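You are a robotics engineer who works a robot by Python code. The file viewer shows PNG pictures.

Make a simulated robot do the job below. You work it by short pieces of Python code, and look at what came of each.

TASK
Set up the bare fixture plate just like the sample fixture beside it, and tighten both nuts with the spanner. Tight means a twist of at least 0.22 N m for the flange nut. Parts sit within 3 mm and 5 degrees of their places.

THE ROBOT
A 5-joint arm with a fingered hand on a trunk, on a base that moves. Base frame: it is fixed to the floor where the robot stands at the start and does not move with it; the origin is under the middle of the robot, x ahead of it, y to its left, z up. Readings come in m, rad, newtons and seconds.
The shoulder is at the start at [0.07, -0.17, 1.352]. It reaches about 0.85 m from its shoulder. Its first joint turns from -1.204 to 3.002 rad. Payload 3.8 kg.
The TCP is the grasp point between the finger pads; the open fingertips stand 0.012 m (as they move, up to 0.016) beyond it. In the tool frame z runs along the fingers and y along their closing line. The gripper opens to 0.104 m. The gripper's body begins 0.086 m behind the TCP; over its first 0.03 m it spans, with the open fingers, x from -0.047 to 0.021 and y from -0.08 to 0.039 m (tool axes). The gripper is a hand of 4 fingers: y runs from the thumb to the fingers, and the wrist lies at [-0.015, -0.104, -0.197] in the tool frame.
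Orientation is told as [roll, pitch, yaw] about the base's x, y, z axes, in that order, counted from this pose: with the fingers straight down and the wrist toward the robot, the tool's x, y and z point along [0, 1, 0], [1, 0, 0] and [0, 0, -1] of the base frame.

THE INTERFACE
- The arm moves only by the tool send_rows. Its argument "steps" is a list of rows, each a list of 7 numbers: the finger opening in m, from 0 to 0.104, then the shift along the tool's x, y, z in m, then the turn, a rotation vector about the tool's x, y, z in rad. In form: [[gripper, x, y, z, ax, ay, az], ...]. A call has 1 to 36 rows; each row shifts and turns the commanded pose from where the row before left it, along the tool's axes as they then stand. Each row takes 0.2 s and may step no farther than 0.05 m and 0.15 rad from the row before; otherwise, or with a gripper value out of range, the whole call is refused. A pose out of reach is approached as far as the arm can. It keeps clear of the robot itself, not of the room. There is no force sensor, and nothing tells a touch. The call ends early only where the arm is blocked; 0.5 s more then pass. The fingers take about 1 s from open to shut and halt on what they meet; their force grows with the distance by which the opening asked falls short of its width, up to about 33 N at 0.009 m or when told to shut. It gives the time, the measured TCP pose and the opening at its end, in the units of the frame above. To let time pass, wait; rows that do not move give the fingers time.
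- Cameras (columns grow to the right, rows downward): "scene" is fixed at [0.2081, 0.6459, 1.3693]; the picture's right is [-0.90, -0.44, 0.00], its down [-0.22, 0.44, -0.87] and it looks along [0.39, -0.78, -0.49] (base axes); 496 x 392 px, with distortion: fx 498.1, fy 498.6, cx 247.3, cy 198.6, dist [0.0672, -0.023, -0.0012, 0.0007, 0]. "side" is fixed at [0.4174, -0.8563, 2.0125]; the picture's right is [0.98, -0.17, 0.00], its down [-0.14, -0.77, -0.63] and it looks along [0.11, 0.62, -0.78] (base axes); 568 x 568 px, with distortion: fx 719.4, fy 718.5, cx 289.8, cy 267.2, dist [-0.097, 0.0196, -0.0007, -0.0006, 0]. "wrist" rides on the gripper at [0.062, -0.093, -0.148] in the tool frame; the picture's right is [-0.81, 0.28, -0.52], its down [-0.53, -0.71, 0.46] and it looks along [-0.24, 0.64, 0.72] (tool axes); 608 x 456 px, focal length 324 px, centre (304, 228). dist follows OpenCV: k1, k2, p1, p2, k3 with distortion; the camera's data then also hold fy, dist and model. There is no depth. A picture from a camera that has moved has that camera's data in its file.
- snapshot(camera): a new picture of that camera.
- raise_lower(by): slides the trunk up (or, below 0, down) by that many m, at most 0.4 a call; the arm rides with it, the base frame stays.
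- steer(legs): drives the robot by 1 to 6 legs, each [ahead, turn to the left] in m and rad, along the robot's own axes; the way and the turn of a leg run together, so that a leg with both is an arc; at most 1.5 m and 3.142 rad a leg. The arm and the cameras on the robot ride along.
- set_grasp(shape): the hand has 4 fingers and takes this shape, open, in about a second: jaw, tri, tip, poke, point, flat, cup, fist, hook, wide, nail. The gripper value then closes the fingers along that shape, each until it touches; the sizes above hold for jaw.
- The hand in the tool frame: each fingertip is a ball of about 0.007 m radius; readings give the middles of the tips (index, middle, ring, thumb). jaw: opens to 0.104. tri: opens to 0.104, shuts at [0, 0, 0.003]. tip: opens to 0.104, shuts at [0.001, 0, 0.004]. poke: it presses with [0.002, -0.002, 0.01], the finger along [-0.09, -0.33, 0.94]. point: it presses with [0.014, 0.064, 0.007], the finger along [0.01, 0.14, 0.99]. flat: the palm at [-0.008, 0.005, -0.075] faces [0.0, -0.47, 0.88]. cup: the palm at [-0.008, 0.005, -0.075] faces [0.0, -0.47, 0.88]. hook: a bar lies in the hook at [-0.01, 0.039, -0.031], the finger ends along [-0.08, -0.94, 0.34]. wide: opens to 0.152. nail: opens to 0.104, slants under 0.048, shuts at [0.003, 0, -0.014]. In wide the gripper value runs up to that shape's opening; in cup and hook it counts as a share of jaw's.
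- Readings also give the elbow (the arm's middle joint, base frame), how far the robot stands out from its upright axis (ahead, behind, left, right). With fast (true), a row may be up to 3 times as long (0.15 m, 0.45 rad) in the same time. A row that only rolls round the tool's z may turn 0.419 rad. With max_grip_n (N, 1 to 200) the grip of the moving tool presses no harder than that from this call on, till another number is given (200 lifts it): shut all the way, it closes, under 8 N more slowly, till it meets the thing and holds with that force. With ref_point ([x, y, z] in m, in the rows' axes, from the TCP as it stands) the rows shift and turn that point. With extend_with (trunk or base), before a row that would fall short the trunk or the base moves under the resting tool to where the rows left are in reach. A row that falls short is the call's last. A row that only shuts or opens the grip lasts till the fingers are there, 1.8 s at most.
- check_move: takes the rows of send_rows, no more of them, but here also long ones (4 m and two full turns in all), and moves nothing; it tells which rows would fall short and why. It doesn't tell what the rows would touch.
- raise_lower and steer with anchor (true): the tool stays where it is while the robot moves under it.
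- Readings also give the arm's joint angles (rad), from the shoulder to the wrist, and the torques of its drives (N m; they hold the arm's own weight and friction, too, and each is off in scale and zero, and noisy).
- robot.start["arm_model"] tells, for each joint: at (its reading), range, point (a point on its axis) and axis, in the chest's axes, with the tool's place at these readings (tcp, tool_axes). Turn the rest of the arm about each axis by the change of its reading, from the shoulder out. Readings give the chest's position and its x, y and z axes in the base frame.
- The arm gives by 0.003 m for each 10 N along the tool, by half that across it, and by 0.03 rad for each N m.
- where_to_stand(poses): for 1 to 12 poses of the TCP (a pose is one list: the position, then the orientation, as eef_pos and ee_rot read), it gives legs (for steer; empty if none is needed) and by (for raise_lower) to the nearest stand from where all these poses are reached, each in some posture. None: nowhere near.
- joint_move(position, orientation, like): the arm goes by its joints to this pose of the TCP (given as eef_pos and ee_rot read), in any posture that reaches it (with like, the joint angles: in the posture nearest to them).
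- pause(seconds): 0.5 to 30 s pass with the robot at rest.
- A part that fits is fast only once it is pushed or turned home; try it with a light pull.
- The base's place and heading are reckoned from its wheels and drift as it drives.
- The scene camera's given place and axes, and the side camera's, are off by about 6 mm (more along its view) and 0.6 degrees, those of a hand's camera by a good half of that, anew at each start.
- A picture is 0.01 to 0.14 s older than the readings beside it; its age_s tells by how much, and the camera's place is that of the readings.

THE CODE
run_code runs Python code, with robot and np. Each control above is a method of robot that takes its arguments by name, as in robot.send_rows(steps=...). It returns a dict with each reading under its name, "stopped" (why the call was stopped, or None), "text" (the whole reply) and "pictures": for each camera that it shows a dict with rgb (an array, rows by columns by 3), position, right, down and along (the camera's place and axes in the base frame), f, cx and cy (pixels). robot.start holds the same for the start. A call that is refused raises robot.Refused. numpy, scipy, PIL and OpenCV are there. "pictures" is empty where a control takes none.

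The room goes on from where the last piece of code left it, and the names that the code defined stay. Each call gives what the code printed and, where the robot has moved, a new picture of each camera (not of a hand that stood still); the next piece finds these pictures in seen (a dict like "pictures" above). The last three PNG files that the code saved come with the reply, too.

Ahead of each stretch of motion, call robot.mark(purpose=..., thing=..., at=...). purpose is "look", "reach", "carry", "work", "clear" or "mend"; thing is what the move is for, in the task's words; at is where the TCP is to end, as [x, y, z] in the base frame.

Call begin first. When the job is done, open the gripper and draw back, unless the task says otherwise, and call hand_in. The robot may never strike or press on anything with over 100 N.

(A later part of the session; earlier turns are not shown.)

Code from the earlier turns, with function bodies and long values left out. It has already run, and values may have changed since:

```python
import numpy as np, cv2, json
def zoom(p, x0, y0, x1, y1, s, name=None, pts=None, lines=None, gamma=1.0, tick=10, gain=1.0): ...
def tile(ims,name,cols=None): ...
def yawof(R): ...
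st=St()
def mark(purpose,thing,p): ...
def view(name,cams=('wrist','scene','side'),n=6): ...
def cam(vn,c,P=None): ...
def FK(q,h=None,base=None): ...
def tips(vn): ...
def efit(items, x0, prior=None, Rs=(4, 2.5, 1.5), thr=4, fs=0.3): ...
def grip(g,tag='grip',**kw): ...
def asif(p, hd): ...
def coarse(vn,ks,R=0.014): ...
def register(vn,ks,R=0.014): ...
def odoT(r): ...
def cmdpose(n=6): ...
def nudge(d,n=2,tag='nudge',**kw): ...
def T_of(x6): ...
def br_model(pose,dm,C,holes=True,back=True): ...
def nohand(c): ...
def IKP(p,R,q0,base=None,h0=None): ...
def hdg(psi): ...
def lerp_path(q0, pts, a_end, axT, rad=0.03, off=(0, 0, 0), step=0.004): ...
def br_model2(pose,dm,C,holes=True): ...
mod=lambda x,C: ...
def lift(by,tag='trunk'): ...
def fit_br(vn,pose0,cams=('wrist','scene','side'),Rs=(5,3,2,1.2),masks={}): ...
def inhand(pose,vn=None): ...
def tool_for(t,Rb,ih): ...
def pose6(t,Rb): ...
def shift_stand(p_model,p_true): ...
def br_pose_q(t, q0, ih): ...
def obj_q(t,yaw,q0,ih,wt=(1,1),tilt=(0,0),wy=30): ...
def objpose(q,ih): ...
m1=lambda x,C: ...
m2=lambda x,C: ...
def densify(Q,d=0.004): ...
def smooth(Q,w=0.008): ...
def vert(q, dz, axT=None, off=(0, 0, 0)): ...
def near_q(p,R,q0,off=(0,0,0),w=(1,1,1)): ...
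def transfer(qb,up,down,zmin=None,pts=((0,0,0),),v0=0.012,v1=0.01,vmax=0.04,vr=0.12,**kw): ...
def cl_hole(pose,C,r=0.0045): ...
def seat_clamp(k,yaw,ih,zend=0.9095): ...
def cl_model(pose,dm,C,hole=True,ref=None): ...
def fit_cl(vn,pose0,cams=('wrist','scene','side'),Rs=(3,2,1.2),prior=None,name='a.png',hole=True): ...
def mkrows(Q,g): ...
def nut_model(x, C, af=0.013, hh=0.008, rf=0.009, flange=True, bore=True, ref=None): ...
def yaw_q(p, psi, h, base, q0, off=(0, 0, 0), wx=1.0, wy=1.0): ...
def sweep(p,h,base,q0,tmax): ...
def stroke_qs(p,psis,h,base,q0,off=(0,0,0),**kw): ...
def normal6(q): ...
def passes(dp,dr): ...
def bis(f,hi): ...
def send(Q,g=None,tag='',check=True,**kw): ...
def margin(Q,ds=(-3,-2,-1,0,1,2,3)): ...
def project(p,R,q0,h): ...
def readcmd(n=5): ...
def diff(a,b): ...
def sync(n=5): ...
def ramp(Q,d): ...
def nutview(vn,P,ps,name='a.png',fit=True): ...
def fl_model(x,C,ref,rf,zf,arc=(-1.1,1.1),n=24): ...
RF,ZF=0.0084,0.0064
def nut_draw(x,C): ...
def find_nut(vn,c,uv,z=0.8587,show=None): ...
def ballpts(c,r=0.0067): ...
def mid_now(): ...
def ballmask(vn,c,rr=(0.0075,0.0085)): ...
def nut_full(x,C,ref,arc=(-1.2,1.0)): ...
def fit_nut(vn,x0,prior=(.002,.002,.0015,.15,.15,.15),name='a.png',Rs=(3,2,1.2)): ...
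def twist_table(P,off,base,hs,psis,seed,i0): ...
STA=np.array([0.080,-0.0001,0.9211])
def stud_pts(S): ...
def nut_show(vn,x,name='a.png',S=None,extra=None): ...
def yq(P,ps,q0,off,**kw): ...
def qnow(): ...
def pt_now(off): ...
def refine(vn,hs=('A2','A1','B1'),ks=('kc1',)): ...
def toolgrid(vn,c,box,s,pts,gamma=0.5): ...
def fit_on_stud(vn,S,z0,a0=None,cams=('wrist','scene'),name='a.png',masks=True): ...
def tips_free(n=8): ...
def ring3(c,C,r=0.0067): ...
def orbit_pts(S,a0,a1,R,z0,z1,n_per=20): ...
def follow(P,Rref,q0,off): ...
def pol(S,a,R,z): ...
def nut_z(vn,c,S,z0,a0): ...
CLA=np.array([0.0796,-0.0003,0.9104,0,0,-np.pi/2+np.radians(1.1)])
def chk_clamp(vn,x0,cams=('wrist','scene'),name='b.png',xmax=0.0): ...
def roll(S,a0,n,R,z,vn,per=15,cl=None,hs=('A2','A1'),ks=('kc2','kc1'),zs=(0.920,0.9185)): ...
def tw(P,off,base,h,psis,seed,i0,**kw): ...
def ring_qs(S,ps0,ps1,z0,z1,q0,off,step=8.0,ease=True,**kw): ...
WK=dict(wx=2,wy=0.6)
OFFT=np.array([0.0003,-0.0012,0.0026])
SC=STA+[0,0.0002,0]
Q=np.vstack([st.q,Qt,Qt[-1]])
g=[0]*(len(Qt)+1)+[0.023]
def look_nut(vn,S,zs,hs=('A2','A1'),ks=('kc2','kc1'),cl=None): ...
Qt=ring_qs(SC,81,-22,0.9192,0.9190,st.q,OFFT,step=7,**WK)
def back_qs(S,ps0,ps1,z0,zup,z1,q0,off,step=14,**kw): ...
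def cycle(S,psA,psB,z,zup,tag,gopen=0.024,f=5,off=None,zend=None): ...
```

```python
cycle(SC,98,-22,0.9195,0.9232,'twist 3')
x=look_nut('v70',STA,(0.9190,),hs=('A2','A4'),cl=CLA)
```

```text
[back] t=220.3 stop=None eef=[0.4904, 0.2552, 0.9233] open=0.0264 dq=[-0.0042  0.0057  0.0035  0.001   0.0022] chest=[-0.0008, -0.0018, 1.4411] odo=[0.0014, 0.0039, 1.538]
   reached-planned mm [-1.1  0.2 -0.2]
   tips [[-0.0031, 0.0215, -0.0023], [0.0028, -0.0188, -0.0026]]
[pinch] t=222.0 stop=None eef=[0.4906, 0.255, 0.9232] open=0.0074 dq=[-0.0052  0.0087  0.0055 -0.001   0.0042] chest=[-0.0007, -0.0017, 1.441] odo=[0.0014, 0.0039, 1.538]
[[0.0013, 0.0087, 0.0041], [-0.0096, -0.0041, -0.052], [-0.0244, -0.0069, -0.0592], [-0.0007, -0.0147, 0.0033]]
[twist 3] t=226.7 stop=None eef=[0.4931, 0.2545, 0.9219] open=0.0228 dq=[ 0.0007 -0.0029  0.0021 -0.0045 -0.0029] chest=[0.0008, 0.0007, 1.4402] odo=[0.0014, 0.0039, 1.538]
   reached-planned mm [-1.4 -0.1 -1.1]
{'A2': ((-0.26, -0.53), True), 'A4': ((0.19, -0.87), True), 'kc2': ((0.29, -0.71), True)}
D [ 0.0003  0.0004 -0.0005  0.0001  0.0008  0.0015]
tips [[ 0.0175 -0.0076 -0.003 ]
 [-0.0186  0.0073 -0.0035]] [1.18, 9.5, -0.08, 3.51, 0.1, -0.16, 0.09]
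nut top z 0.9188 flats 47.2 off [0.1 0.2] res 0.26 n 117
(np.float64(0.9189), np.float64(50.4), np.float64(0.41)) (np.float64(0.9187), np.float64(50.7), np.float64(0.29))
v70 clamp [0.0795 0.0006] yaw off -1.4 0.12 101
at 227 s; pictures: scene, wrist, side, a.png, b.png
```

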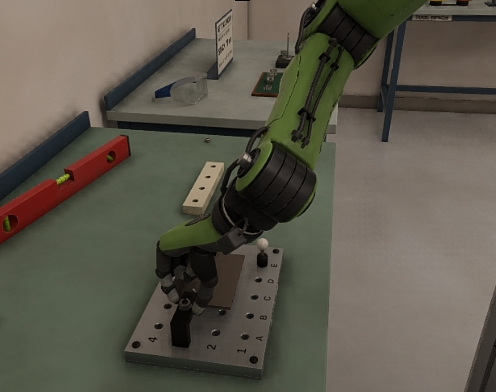

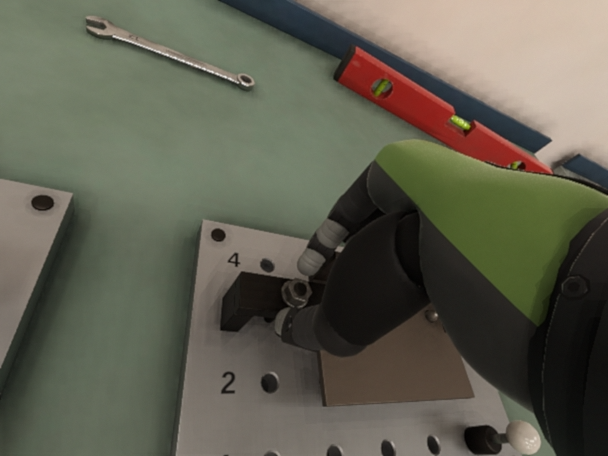

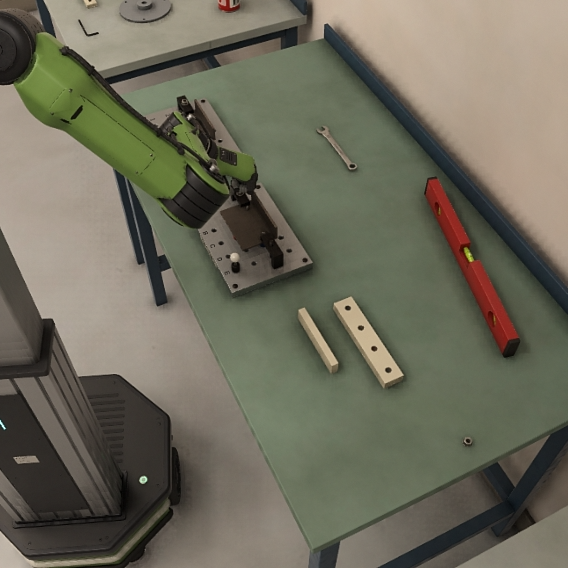

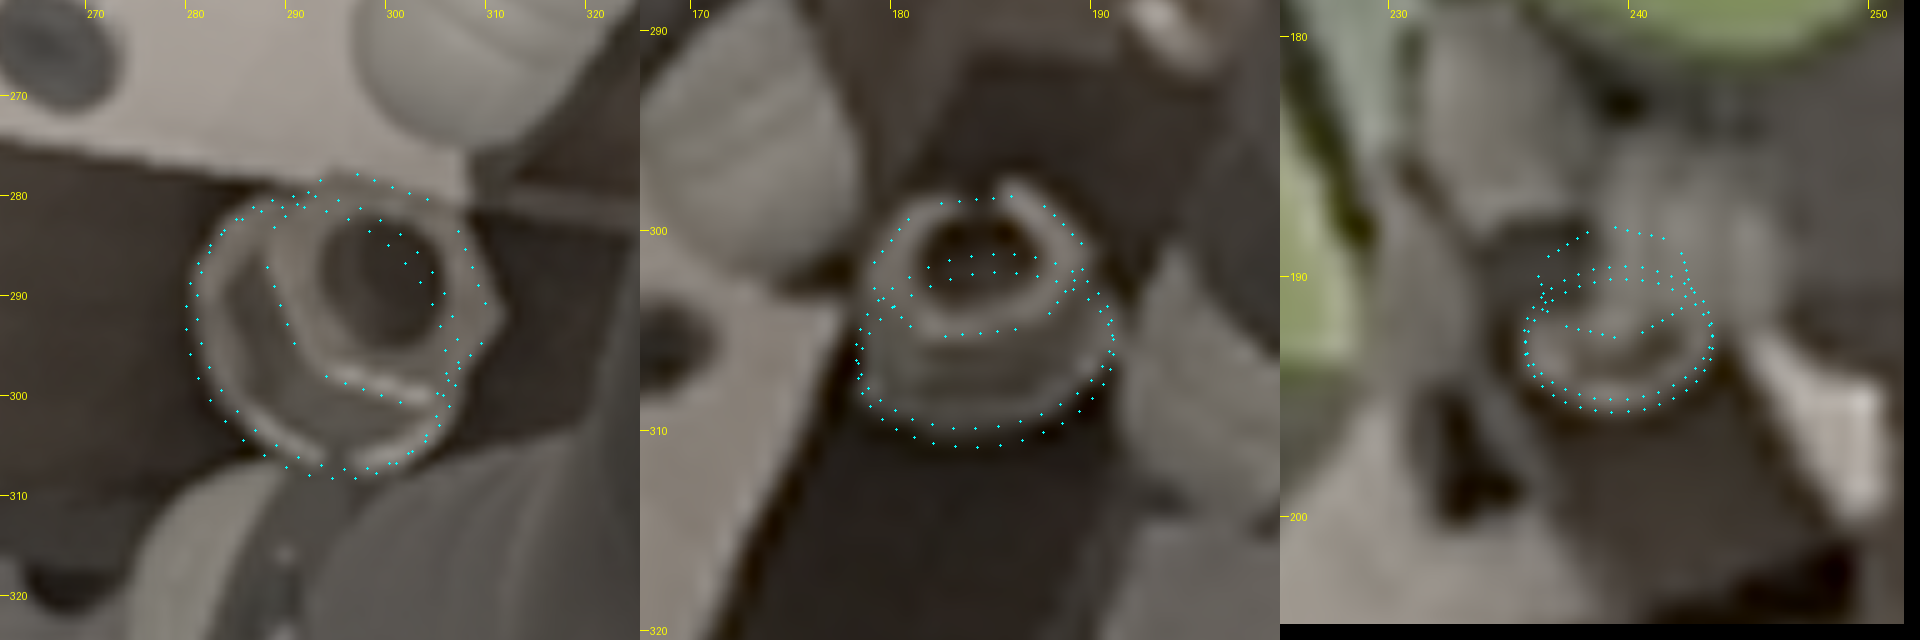

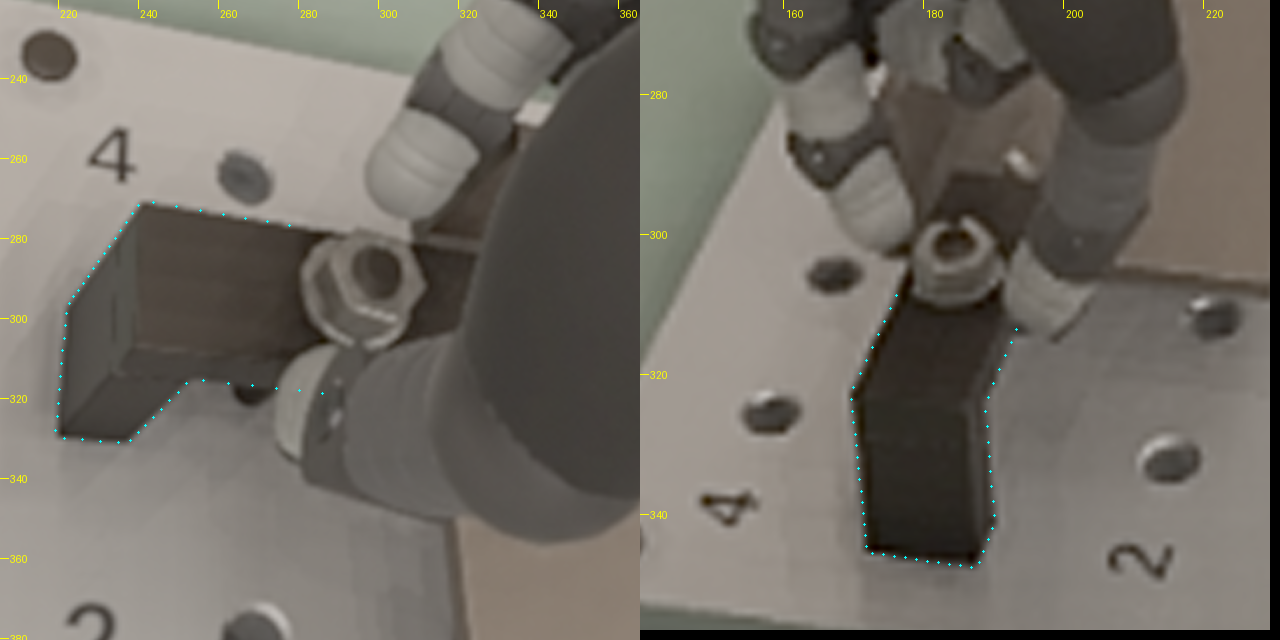

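```python
cycle(SC,100,0,0.9207,0.9238,'twist 4',zend=0.9210)
x=look_nut('v71',STA,(0.9186,),hs=('A2','A4'),cl=CLA)
```

```text
[back] t=229.5 stop=None eef=[0.4934, 0.2549, 0.9232] open=0.0225 dq=[-0.0008 -0.0034 -0.0026  0.0045 -0.0029] chest=[0.0, -0.0003, 1.4415] odo=[0.0014, 0.0039, 1.538]
   reached-planned mm [-0.6 -1.2  0.5]
   tips [[-0.0032, 0.0189, -0.0004], [0.0031, -0.0197, -0.0003]]
[pinch] t=230.9 stop=None eef=[0.4933, 0.2554, 0.9234] open=0.0062 dq=[-0.0008 -0.0014 -0.0006  0.0025 -0.0009] chest=[-0.0001, -0.0003, 1.4415] odo=[0.0014, 0.0039, 1.538]
[[0.0014, 0.0096, 0.0054], [-0.0086, -0.0035, -0.0525], [-0.025, -0.0063, -0.0607], [0.0002, -0.0141, 0.0029]]
[twist 4] t=234.9 stop=None eef=[0.4914, 0.2557, 0.922] open=0.0223 dq=[-0.0024 -0.0005  0.0038  0.0007  0.001 ] chest=[0.0, -0.0005, 1.4415] odo=[0.0014, 0.0038, 1.538]
   reached-planned mm [-1.6  0.3  0. ]
{'A2': ((0.06, -0.5), True), 'A4': ((2.0, 0.44), False), 'kc2': ((0.67, -0.47), True)}
D [ 0.      0.0004 -0.0005 -0.0001  0.0007  0.0005]
tips [[ 0.0185  0.0008 -0.0016]
 [-0.0193  0.0007 -0.0026]] [0.3, 9.47, 0.01, 2.79, 0.09, -0.07, 0.1]
nut top z 0.9184 flats 20.6 off [0.1 0.1] res 0.28 n 116
(np.float64(0.9187), np.float64(20.8), np.float64(0.39)) (np.float64(0.9182), np.float64(19.2), np.float64(0.18))
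v71 clamp [0.08   0.0006] yaw off -1.1 0.12 101
at 235 s; pictures: scene, wrist, side, a.png, b.png
```

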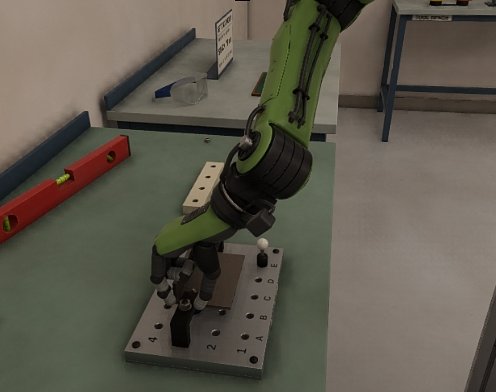

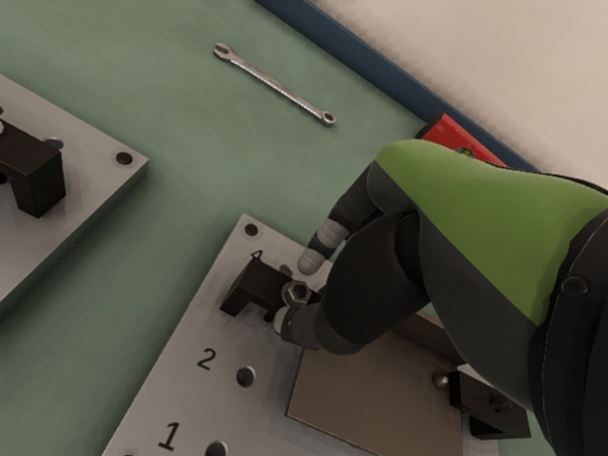

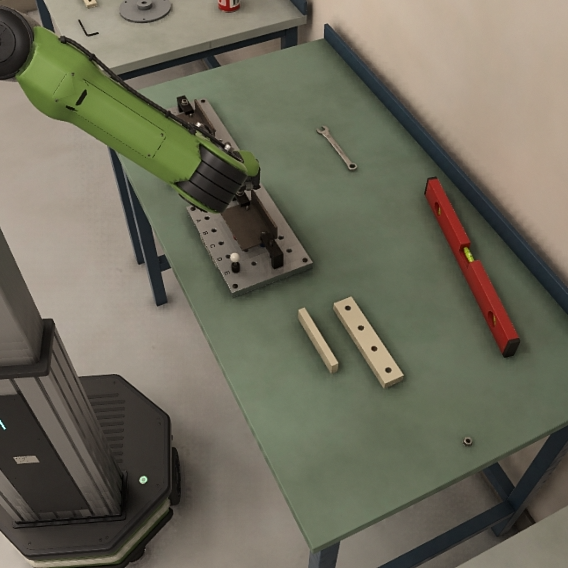

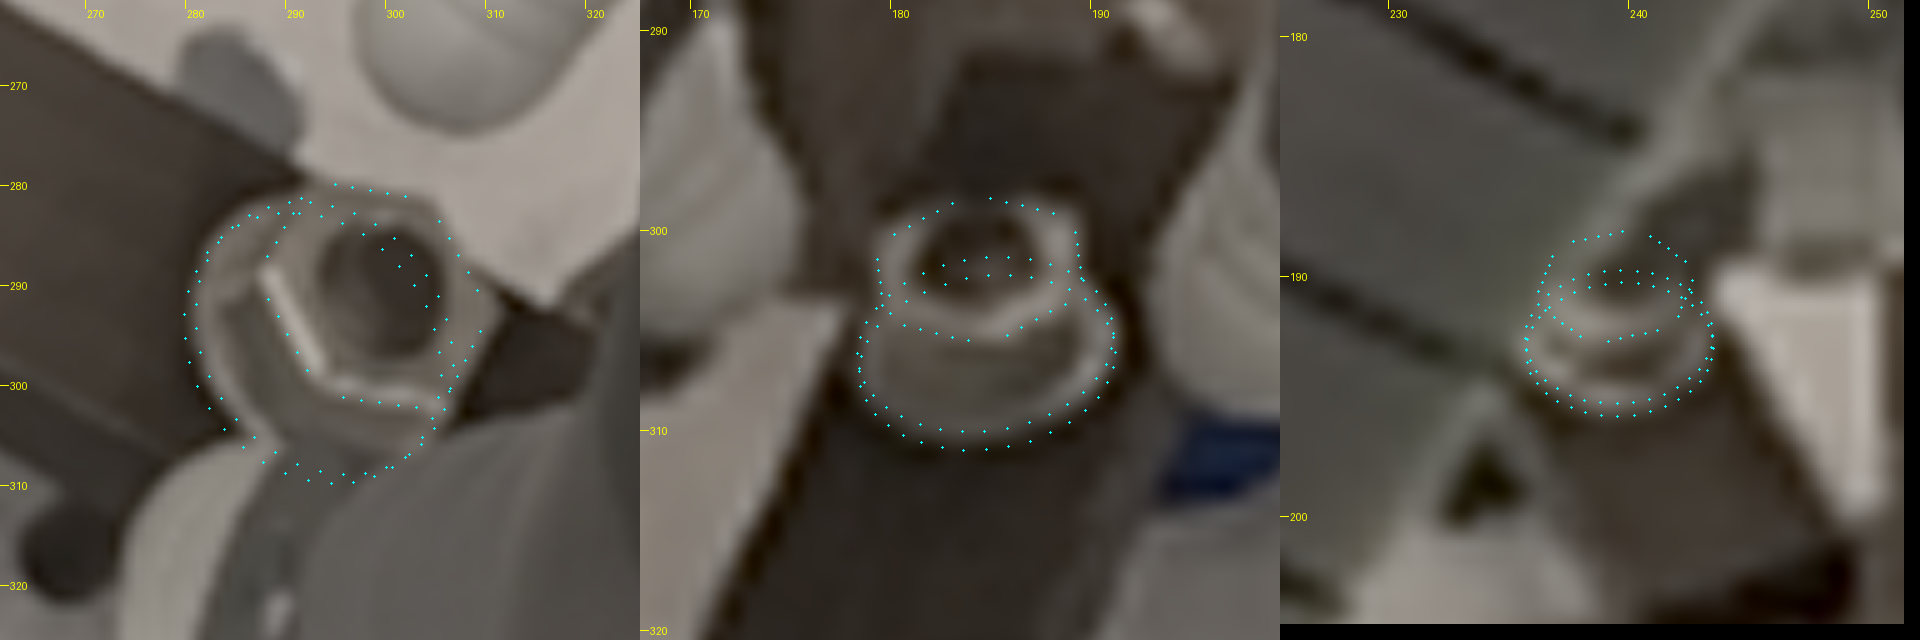

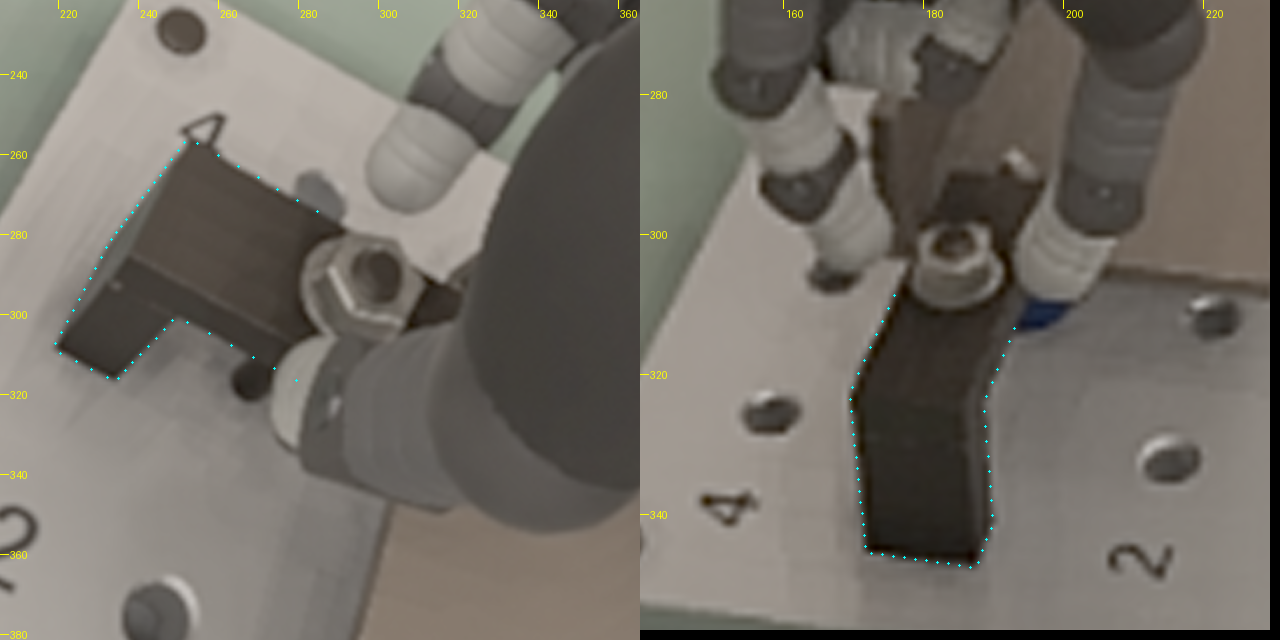

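```python
p,R=FK(st.q); Qb=back_qs(SC,np.degrees(yawof(R)),80,(p+R@OFFT)[2],0.9235,0.9205,st.q,OFFT,**WK); send(Qb,tag='back',fast=True)
print('   tips',(mid_now()[1]-STA).round(4).tolist())
grip(0,'pinch',max_grip_n=5)
Qt=ring_qs(SC,80,35,0.9205,0.9205,st.q,OFFT,step=8.5,**WK); send(Qt,tag='twist 5',fast=True)
print(st.r['fingertips'])
x=look_nut('v72',STA,(0.9184,),hs=('A2','A1'),cl=CLA)
```

```text
[back] t=237.0 stop=None eef=[0.4928, 0.2568, 0.9233] open=0.0223 dq=[ 0.0002  0.0015 -0.0002 -0.0036  0.0029] chest=[-0.0006, -0.0007, 1.4398] odo=[0.0014, 0.0039, 1.538]
   reached-planned mm [ 1.  -0.1 -1.5]
   tips [[0.0049, 0.0198, -0.0034], [-0.0017, -0.0174, -0.0039]]
[pinch] t=238.3 stop=None eef=[0.4931, 0.2565, 0.9231] open=0.0069 dq=[-0.0008  0.0025 -0.0002 -0.0036  0.0069] chest=[-0.0002, -0.0006, 1.4398] odo=[0.0014, 0.0039, 1.538]
[[0.0012, 0.0096, 0.0038], [-0.0088, -0.003, -0.0524], [-0.0249, -0.0068, -0.06], [0.0004, -0.0144, 0.0023]]
[twist 5] t=240.1 stop=None eef=[0.4936, 0.2569, 0.9226] open=0.0059 dq=[ 0.0048 -0.0066 -0.0071  0.0071 -0.008 ] chest=[-0.0002, 0.0007, 1.4411] odo=[0.0014, 0.0039, 1.538]
   reached-planned mm [0.7 0.  0. ]
[[0.0012, 0.0096, 0.0038], [-0.0092, -0.0035, -0.0573], [-0.0247, -0.0046, -0.0627], [-0.0023, -0.0122, 0.0022]]
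{'A2': ((0.78, -0.1), True), 'A1': ((0.79, -0.02), True), 'kc2': ((1.09, -0.16), True), 'kc1': ((0.84, 0.08), True)}
D [-0.0007  0.0001 -0.0002 -0.0001  0.0006  0.0013]
tips [[ 0.0083  0.0073 -0.0021]
 [-0.0075 -0.0081 -0.0004]] [-1.34, 7.45, -0.05, 0.92, 0.07, -0.11, 0.03]
nut top z 0.9179 flats 18.6 off [0.1 0.1] res 0.22 n 95
(np.float64(0.9181), np.float64(16.4), np.float64(0.69)) (np.float64(0.9176), np.float64(16.4), np.float64(0.28))
v72 clamp [0.08   0.0004] yaw off -1.3 0.1 91
at 240 s; pictures: scene, wrist, side, a.png, b.png
```

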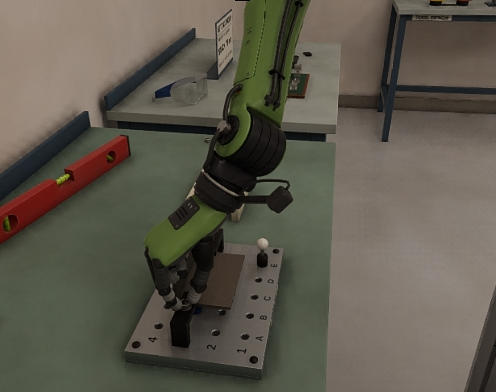

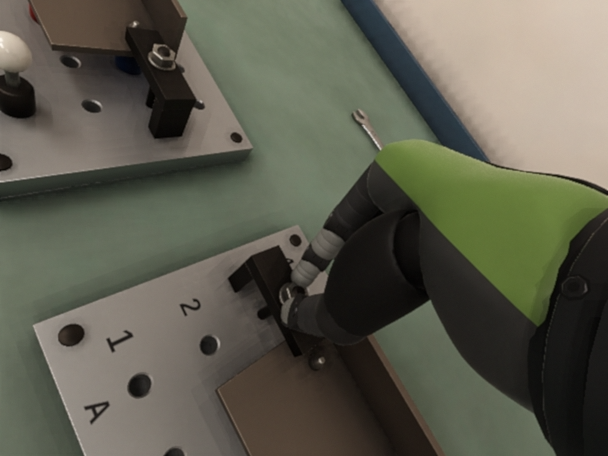

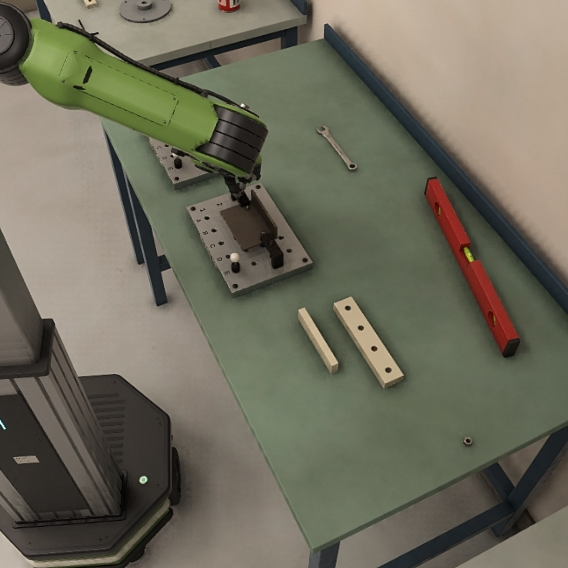

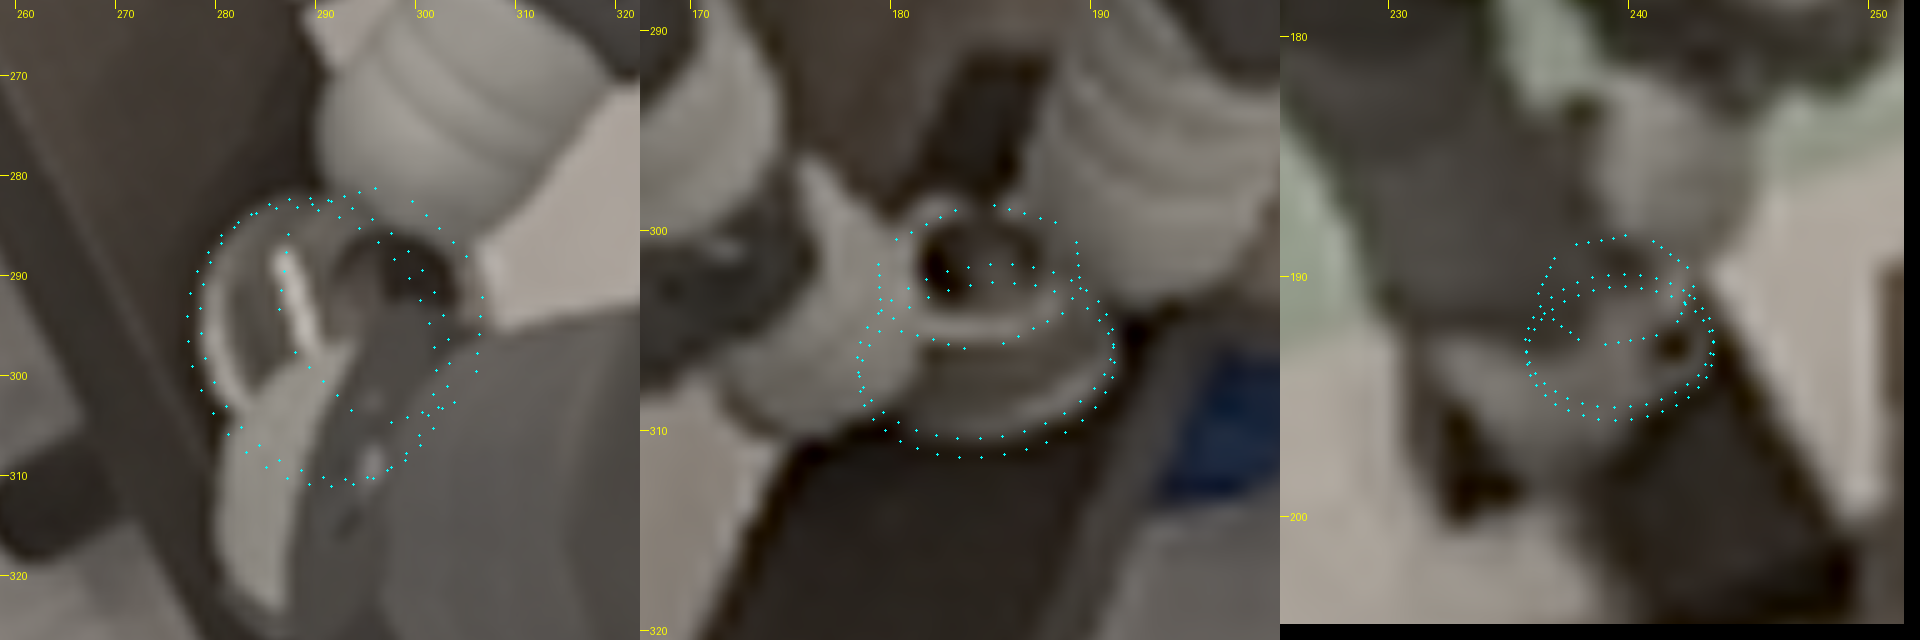

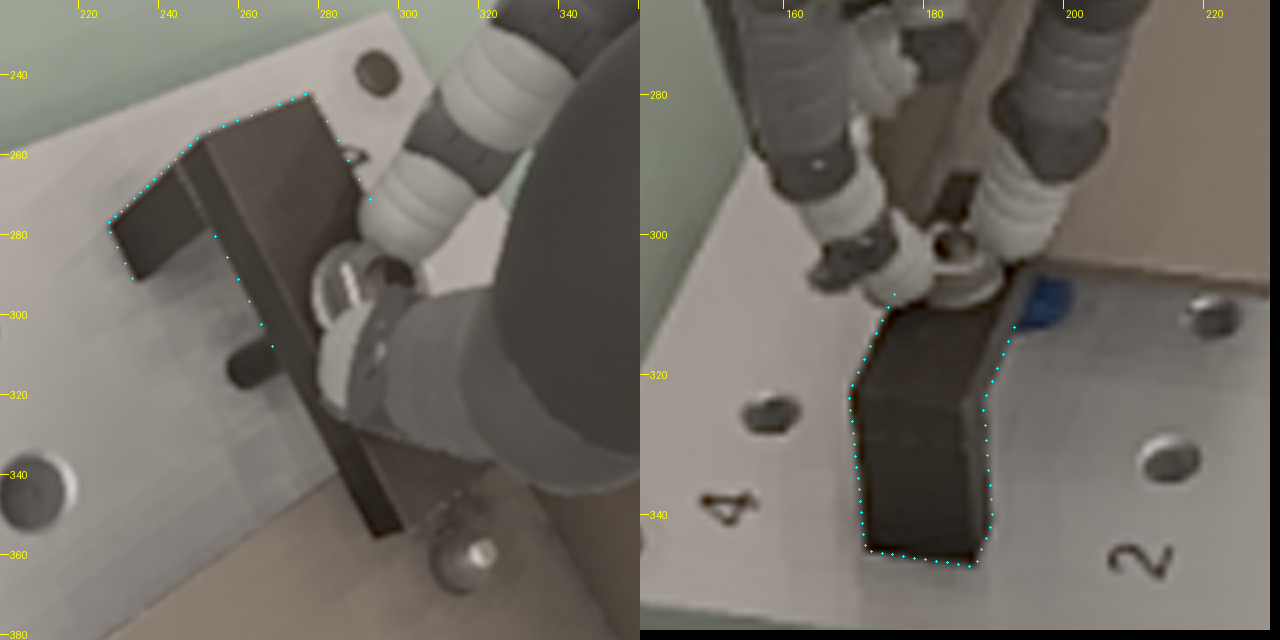

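```python
Qt=ring_qs(SC,35,-15,0.9203,0.9200,st.q,OFFT,step=8.5,**WK); send(Qt,tag='twist 5b',fast=True)
print(st.r['fingertips']); view('v73a',cams=('wrist',),n=6)
grip(0.024,'open')
x=look_nut('v73',STA,(0.9180,),hs=('A2','A4'),cl=CLA)
tile([zoom(cam(v,'wrist'),272,270,322,320,10,gamma=0.5) for v in ('v67','v72','v73a','v73')],'c.png')
```

```text
[twist 5b] t=242.0 stop=None eef=[0.4933, 0.2546, 0.9207] open=0.0059 dq=[ 0.0037 -0.0036 -0.0039 -0.0016 -0.0017] chest=[0.0001, 0.0005, 1.4411] odo=[0.0014, 0.0039, 1.538]
   reached-planned mm [ 0.1 -0.1 -0.9]
[[0.0007, 0.0105, 0.0048], [-0.0092, -0.0035, -0.0573], [-0.0255, -0.0044, -0.0636], [-0.0023, -0.0122, 0.0022]]
[open] t=243.5 stop=None eef=[0.4935, 0.2546, 0.9203] open=0.0243 dq=[ 0.0037 -0.0036 -0.0059  0.0004 -0.0037] chest=[0.0002, 0.0005, 1.4411] odo=[0.0014, 0.0039, 1.538]
[[0.0001, 0.0193, 0.0047], [-0.0086, -0.0035, -0.0513], [-0.0243, -0.0068, -0.0564], [0.0004, -0.021, 0.0028]]
{'A2': ((0.5, -0.55), True), 'A4': ((1.12, -1.0), False), 'kc2': ((0.84, -0.9), True)}
D [-0.0004  0.0006 -0.0003  0.0002  0.0009  0.0017]
tips [[ 0.0199 -0.005  -0.004 ]
 [-0.0191  0.0057 -0.0037]] [0.65, 8.97, 0.02, 3.05, 0.12, -0.13, 0.09]
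nut top z 0.9181 flats 2.9 off [0.  0.1] res 0.26 n 116
(np.float64(0.9182), np.float64(2.5), np.float64(0.42)) (np.float64(0.9179), np.float64(56.3), np.float64(0.25))
v73 clamp [0.0801 0.0005] yaw off -1.4 0.11 102
at 243 s; pictures: scene, wrist, side, a.png, b.png, c.png
```

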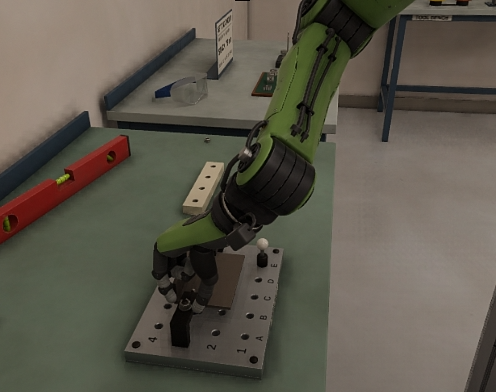

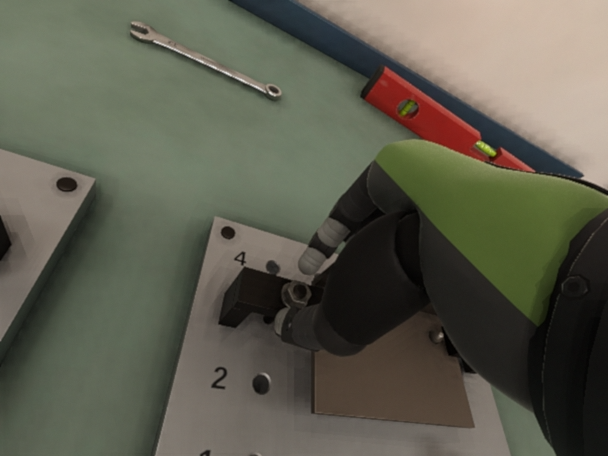

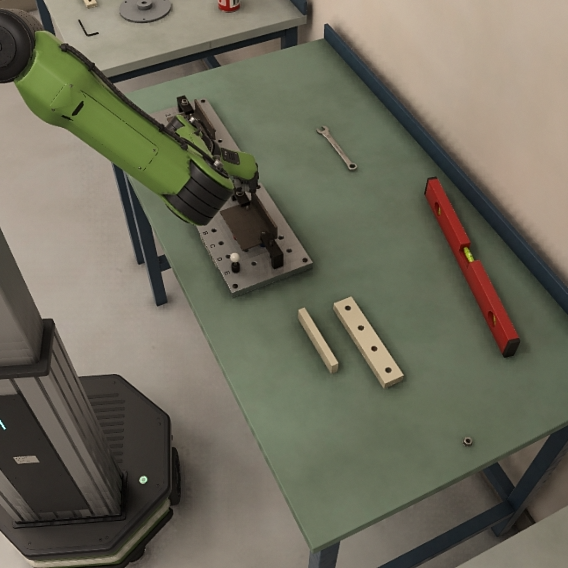

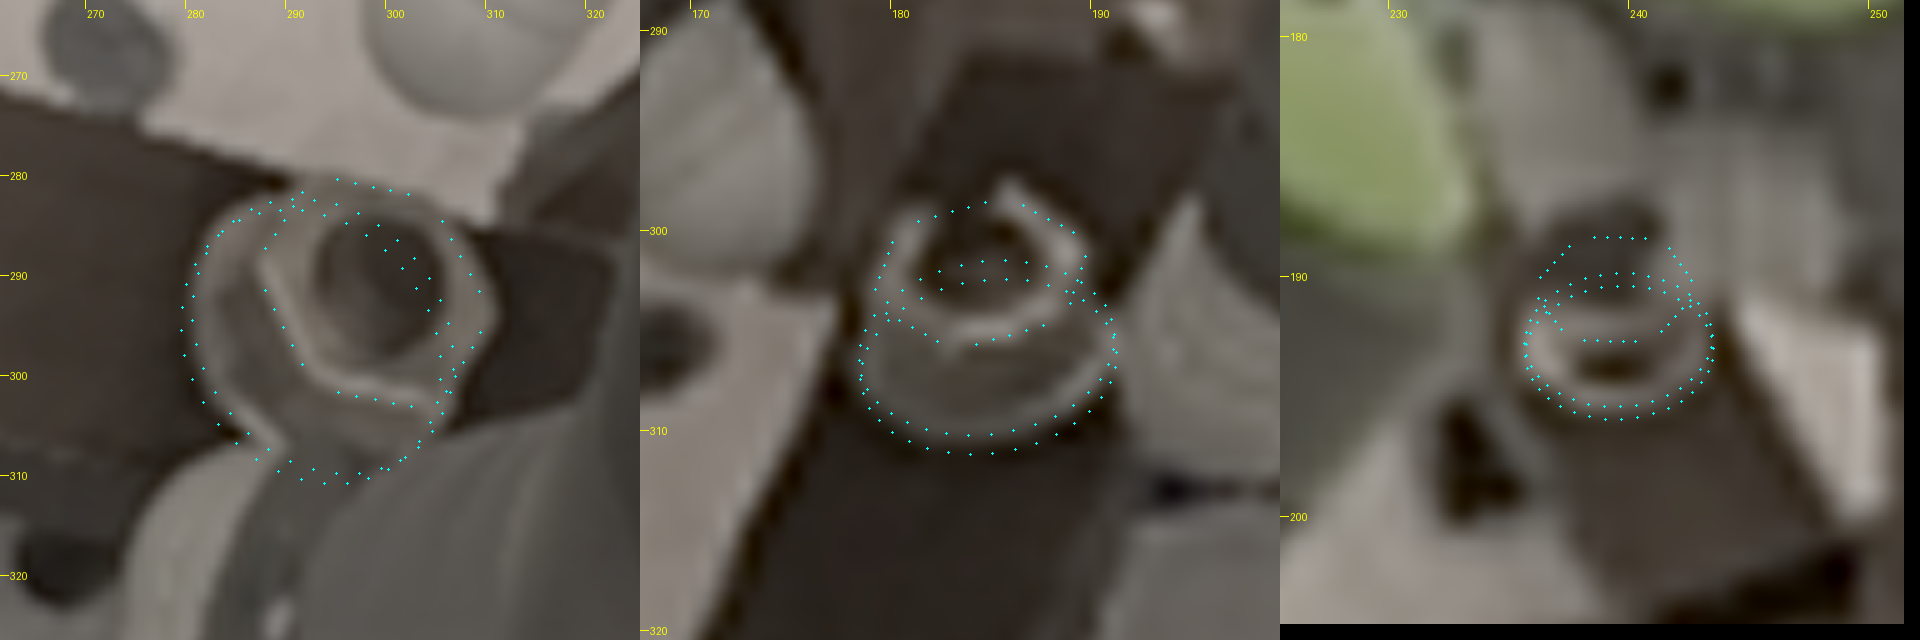

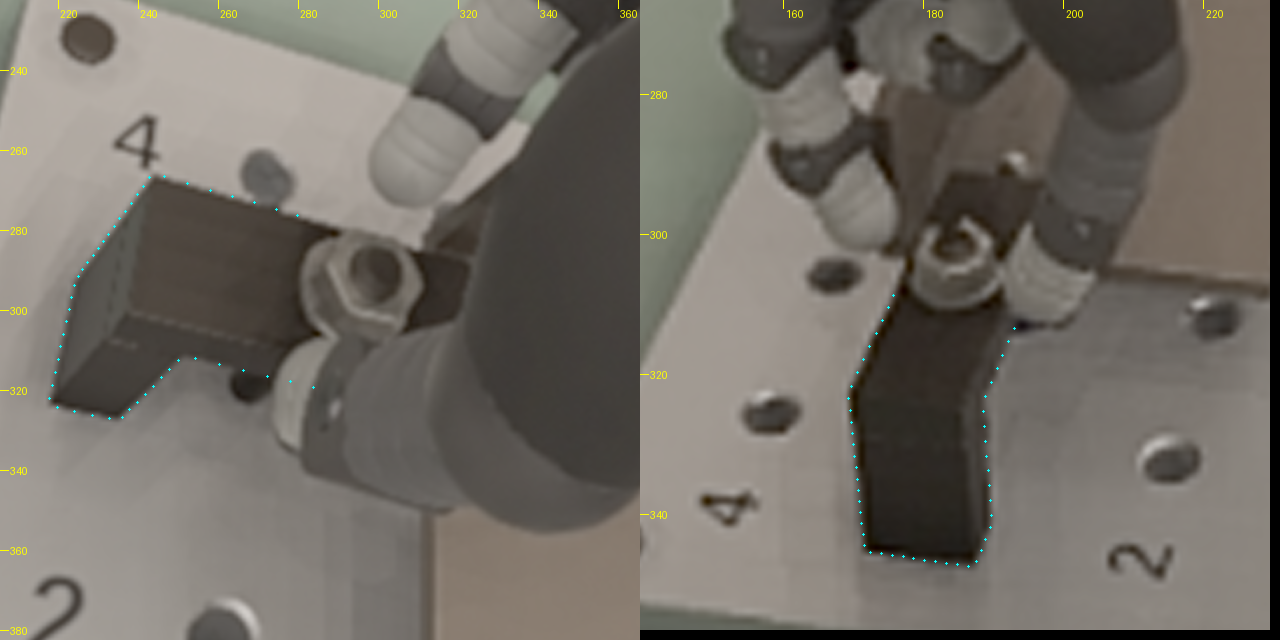

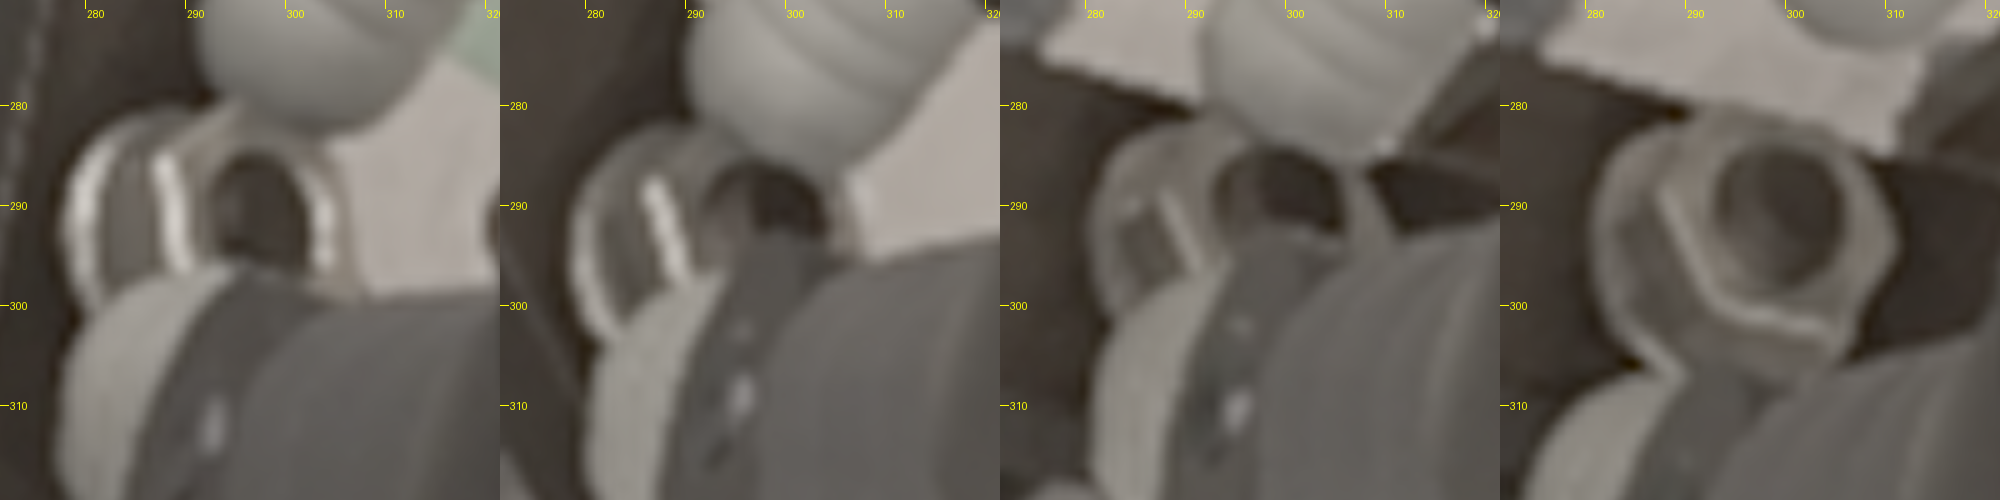

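```python
cycle(SC,64,-20,0.9203,0.9232,'twist 6',f=6,zend=0.9192)
x=look_nut('v74',STA,(0.9180,),hs=('A2','A4'),cl=CLA)
```

```text
[back] t=245.6 stop=None eef=[0.4937, 0.2548, 0.9222] open=0.0246 dq=[-0.0013 -0.0004  0.0015  0.0004 -0.0019] chest=[-0.0, 0.0004, 1.4411] odo=[0.0014, 0.0039, 1.538]
   reached-planned mm [-0.9 -0.3 -0.2]
   tips [[0.0081, 0.0181, -0.0033], [-0.0097, -0.0181, -0.001]]
[pinch] t=247.1 stop=None eef=[0.4939, 0.2546, 0.9223] open=0.0077 dq=[-0.0013 -0.0004 -0.0005 -0.0016  0.0021] chest=[-0.0001, 0.0004, 1.4411] odo=[0.0014, 0.0039, 1.538]
[[0.0009, 0.0114, 0.0036], [-0.0086, -0.0032, -0.0516], [-0.0247, -0.0072, -0.0617], [0.0004, -0.0132, 0.0026]]
[twist 6] t=250.6 stop=None eef=[0.4942, 0.2547, 0.9204] open=0.0265 dq=[ 0.0031 -0.0032 -0.0066  0.0011 -0.0062] chest=[0.0001, 0.0002, 1.441] odo=[0.0014, 0.0039, 1.538]
   reached-planned mm [ 0.3 -0.8 -1.7]
{'A2': ((0.35, -0.69), True), 'A4': ((0.87, -1.28), False), 'kc2': ((0.34, -1.11), True)}
D [-0.0003  0.0008  0.      0.0005  0.0005  0.0016]
tips [[ 0.0196 -0.0065 -0.0044]
 [-0.0192  0.007  -0.0049]] [1.11, 9.26, -0.12, 3.36, 0.09, -0.07, 0.04]
nut top z 0.9182 flats 51.2 off [0.  0.1] res 0.25 n 117
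(np.float64(0.9181), np.float64(50.1), np.float64(0.33)) (np.float64(0.9179), np.float64(50.2), np.float64(0.25))
v74 clamp [0.0799 0.0004] yaw off -1.7 0.12 100
at 251 s; pictures: scene, wrist, side, a.png, b.png
```

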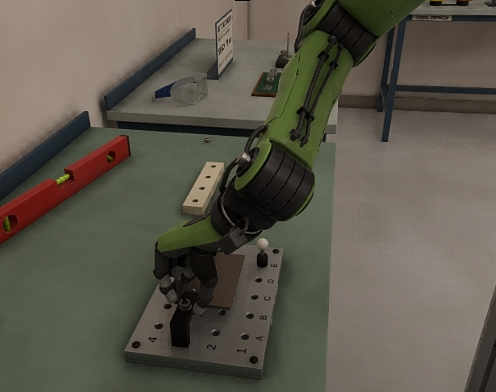

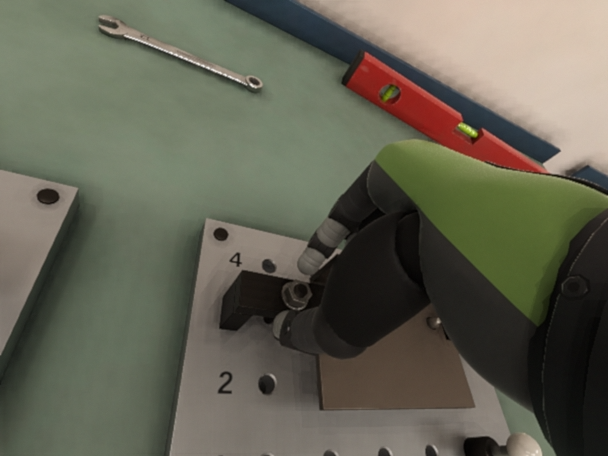

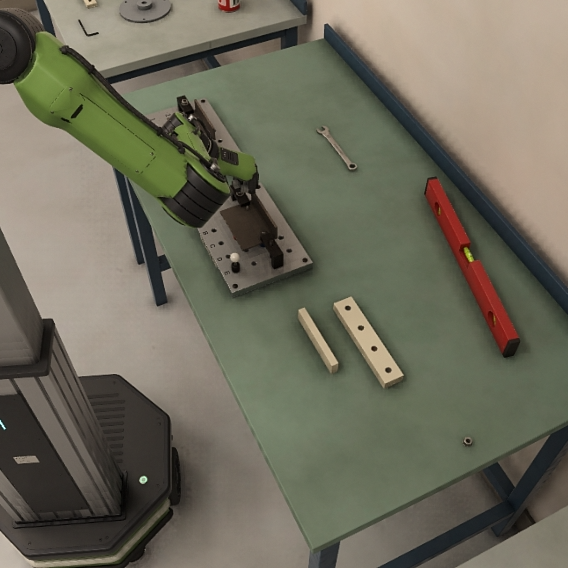

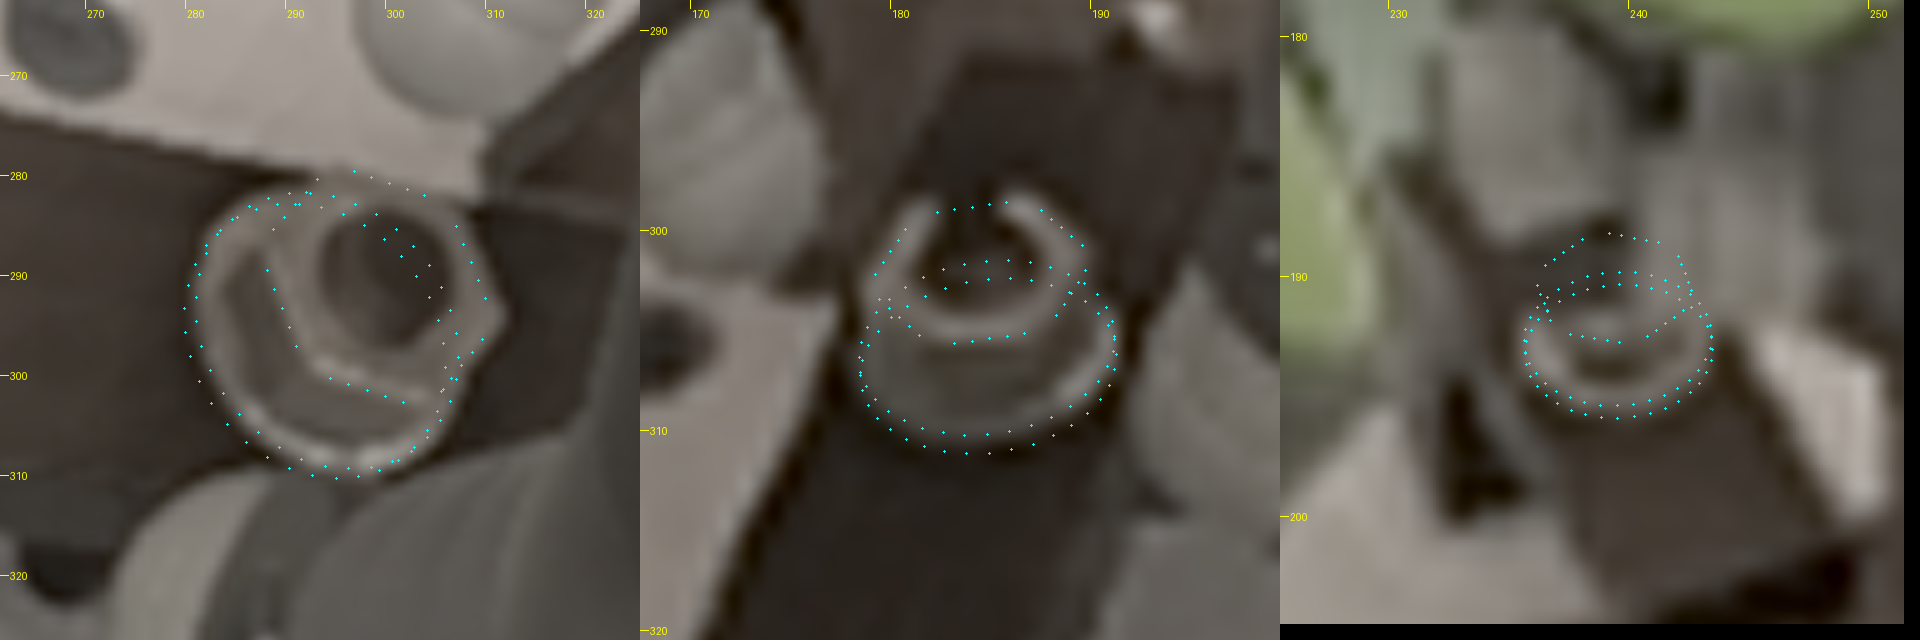

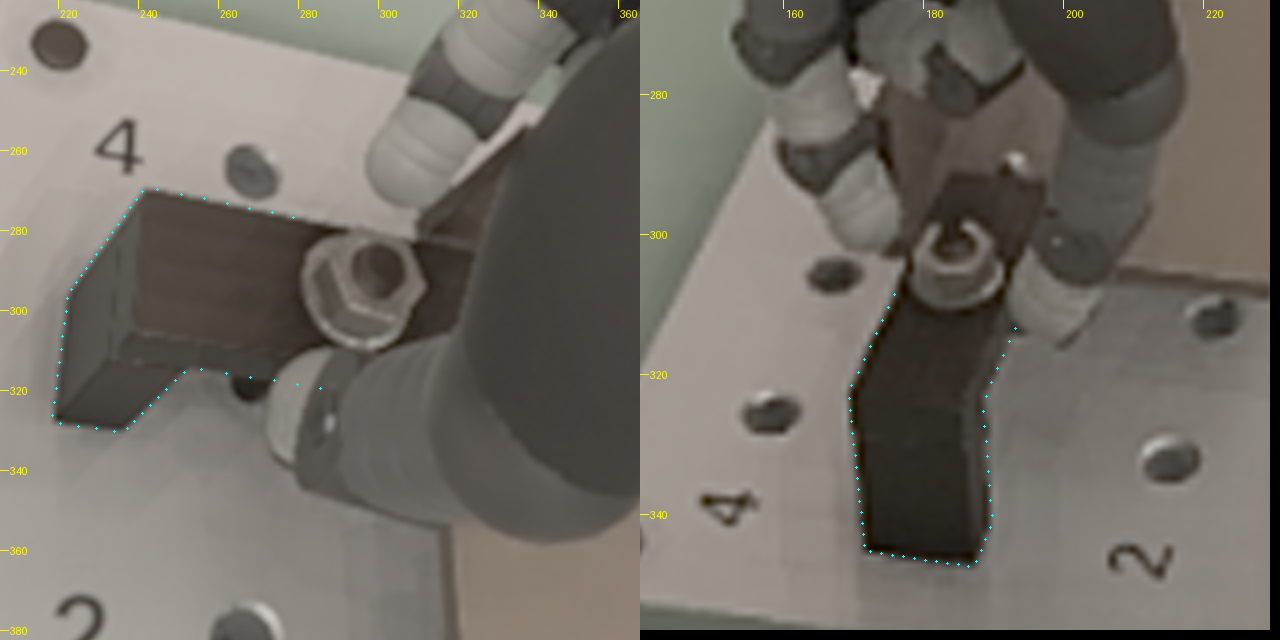

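```python
def flange_z(vn,S,c='scene',arc=(-0.9,0.5)):
    C=cam(vn,c); ref=np.r_[S[:2],0.9185,0,0,0]
    y=efit([(C,lambda x,C:fl_model(np.r_[S[:2],x[0],0,0,0],C,ref,RF,0.0075,arc=arc,n=30),None)],[0.9185],[.003],Rs=(2,1.5,1.2),thr=1.5); return round(y[0]*1000,2)
for vn in ('v66','v68','v69','v70','v71','v72','v73','v74'): print(vn,flange_z(vn,STA),flange_z(vn,STA,arc=(-0.4,0.4)),flange_z(vn,STA,'wrist',(-0.9,0.3)),flange_z(vn,STA,'side',(-0.5,0.5)))
tile([zoom(cam(v,'scene'),175,294,195,314,19,gamma=0.5,tick=5,lines=[[(172,310.3),(198,310.3)]]) for v in ('v69','v70','v71','v73','v74')],'a.png')
```

```text
v66 920.45 920.45 920.82 919.75
v68 920.16 920.23 920.28 919.89
v69 919.83 919.99 919.77 918.9
v70 919.39 919.52 919.45 918.49
v71 918.71 918.76 919.51 918.64
v72 918.73 918.69 919.18 918.28
v73 918.57 918.59 919.05 919.41
v74 918.57 918.57 919.07 918.62
at 251 s; pictures: a.png
```

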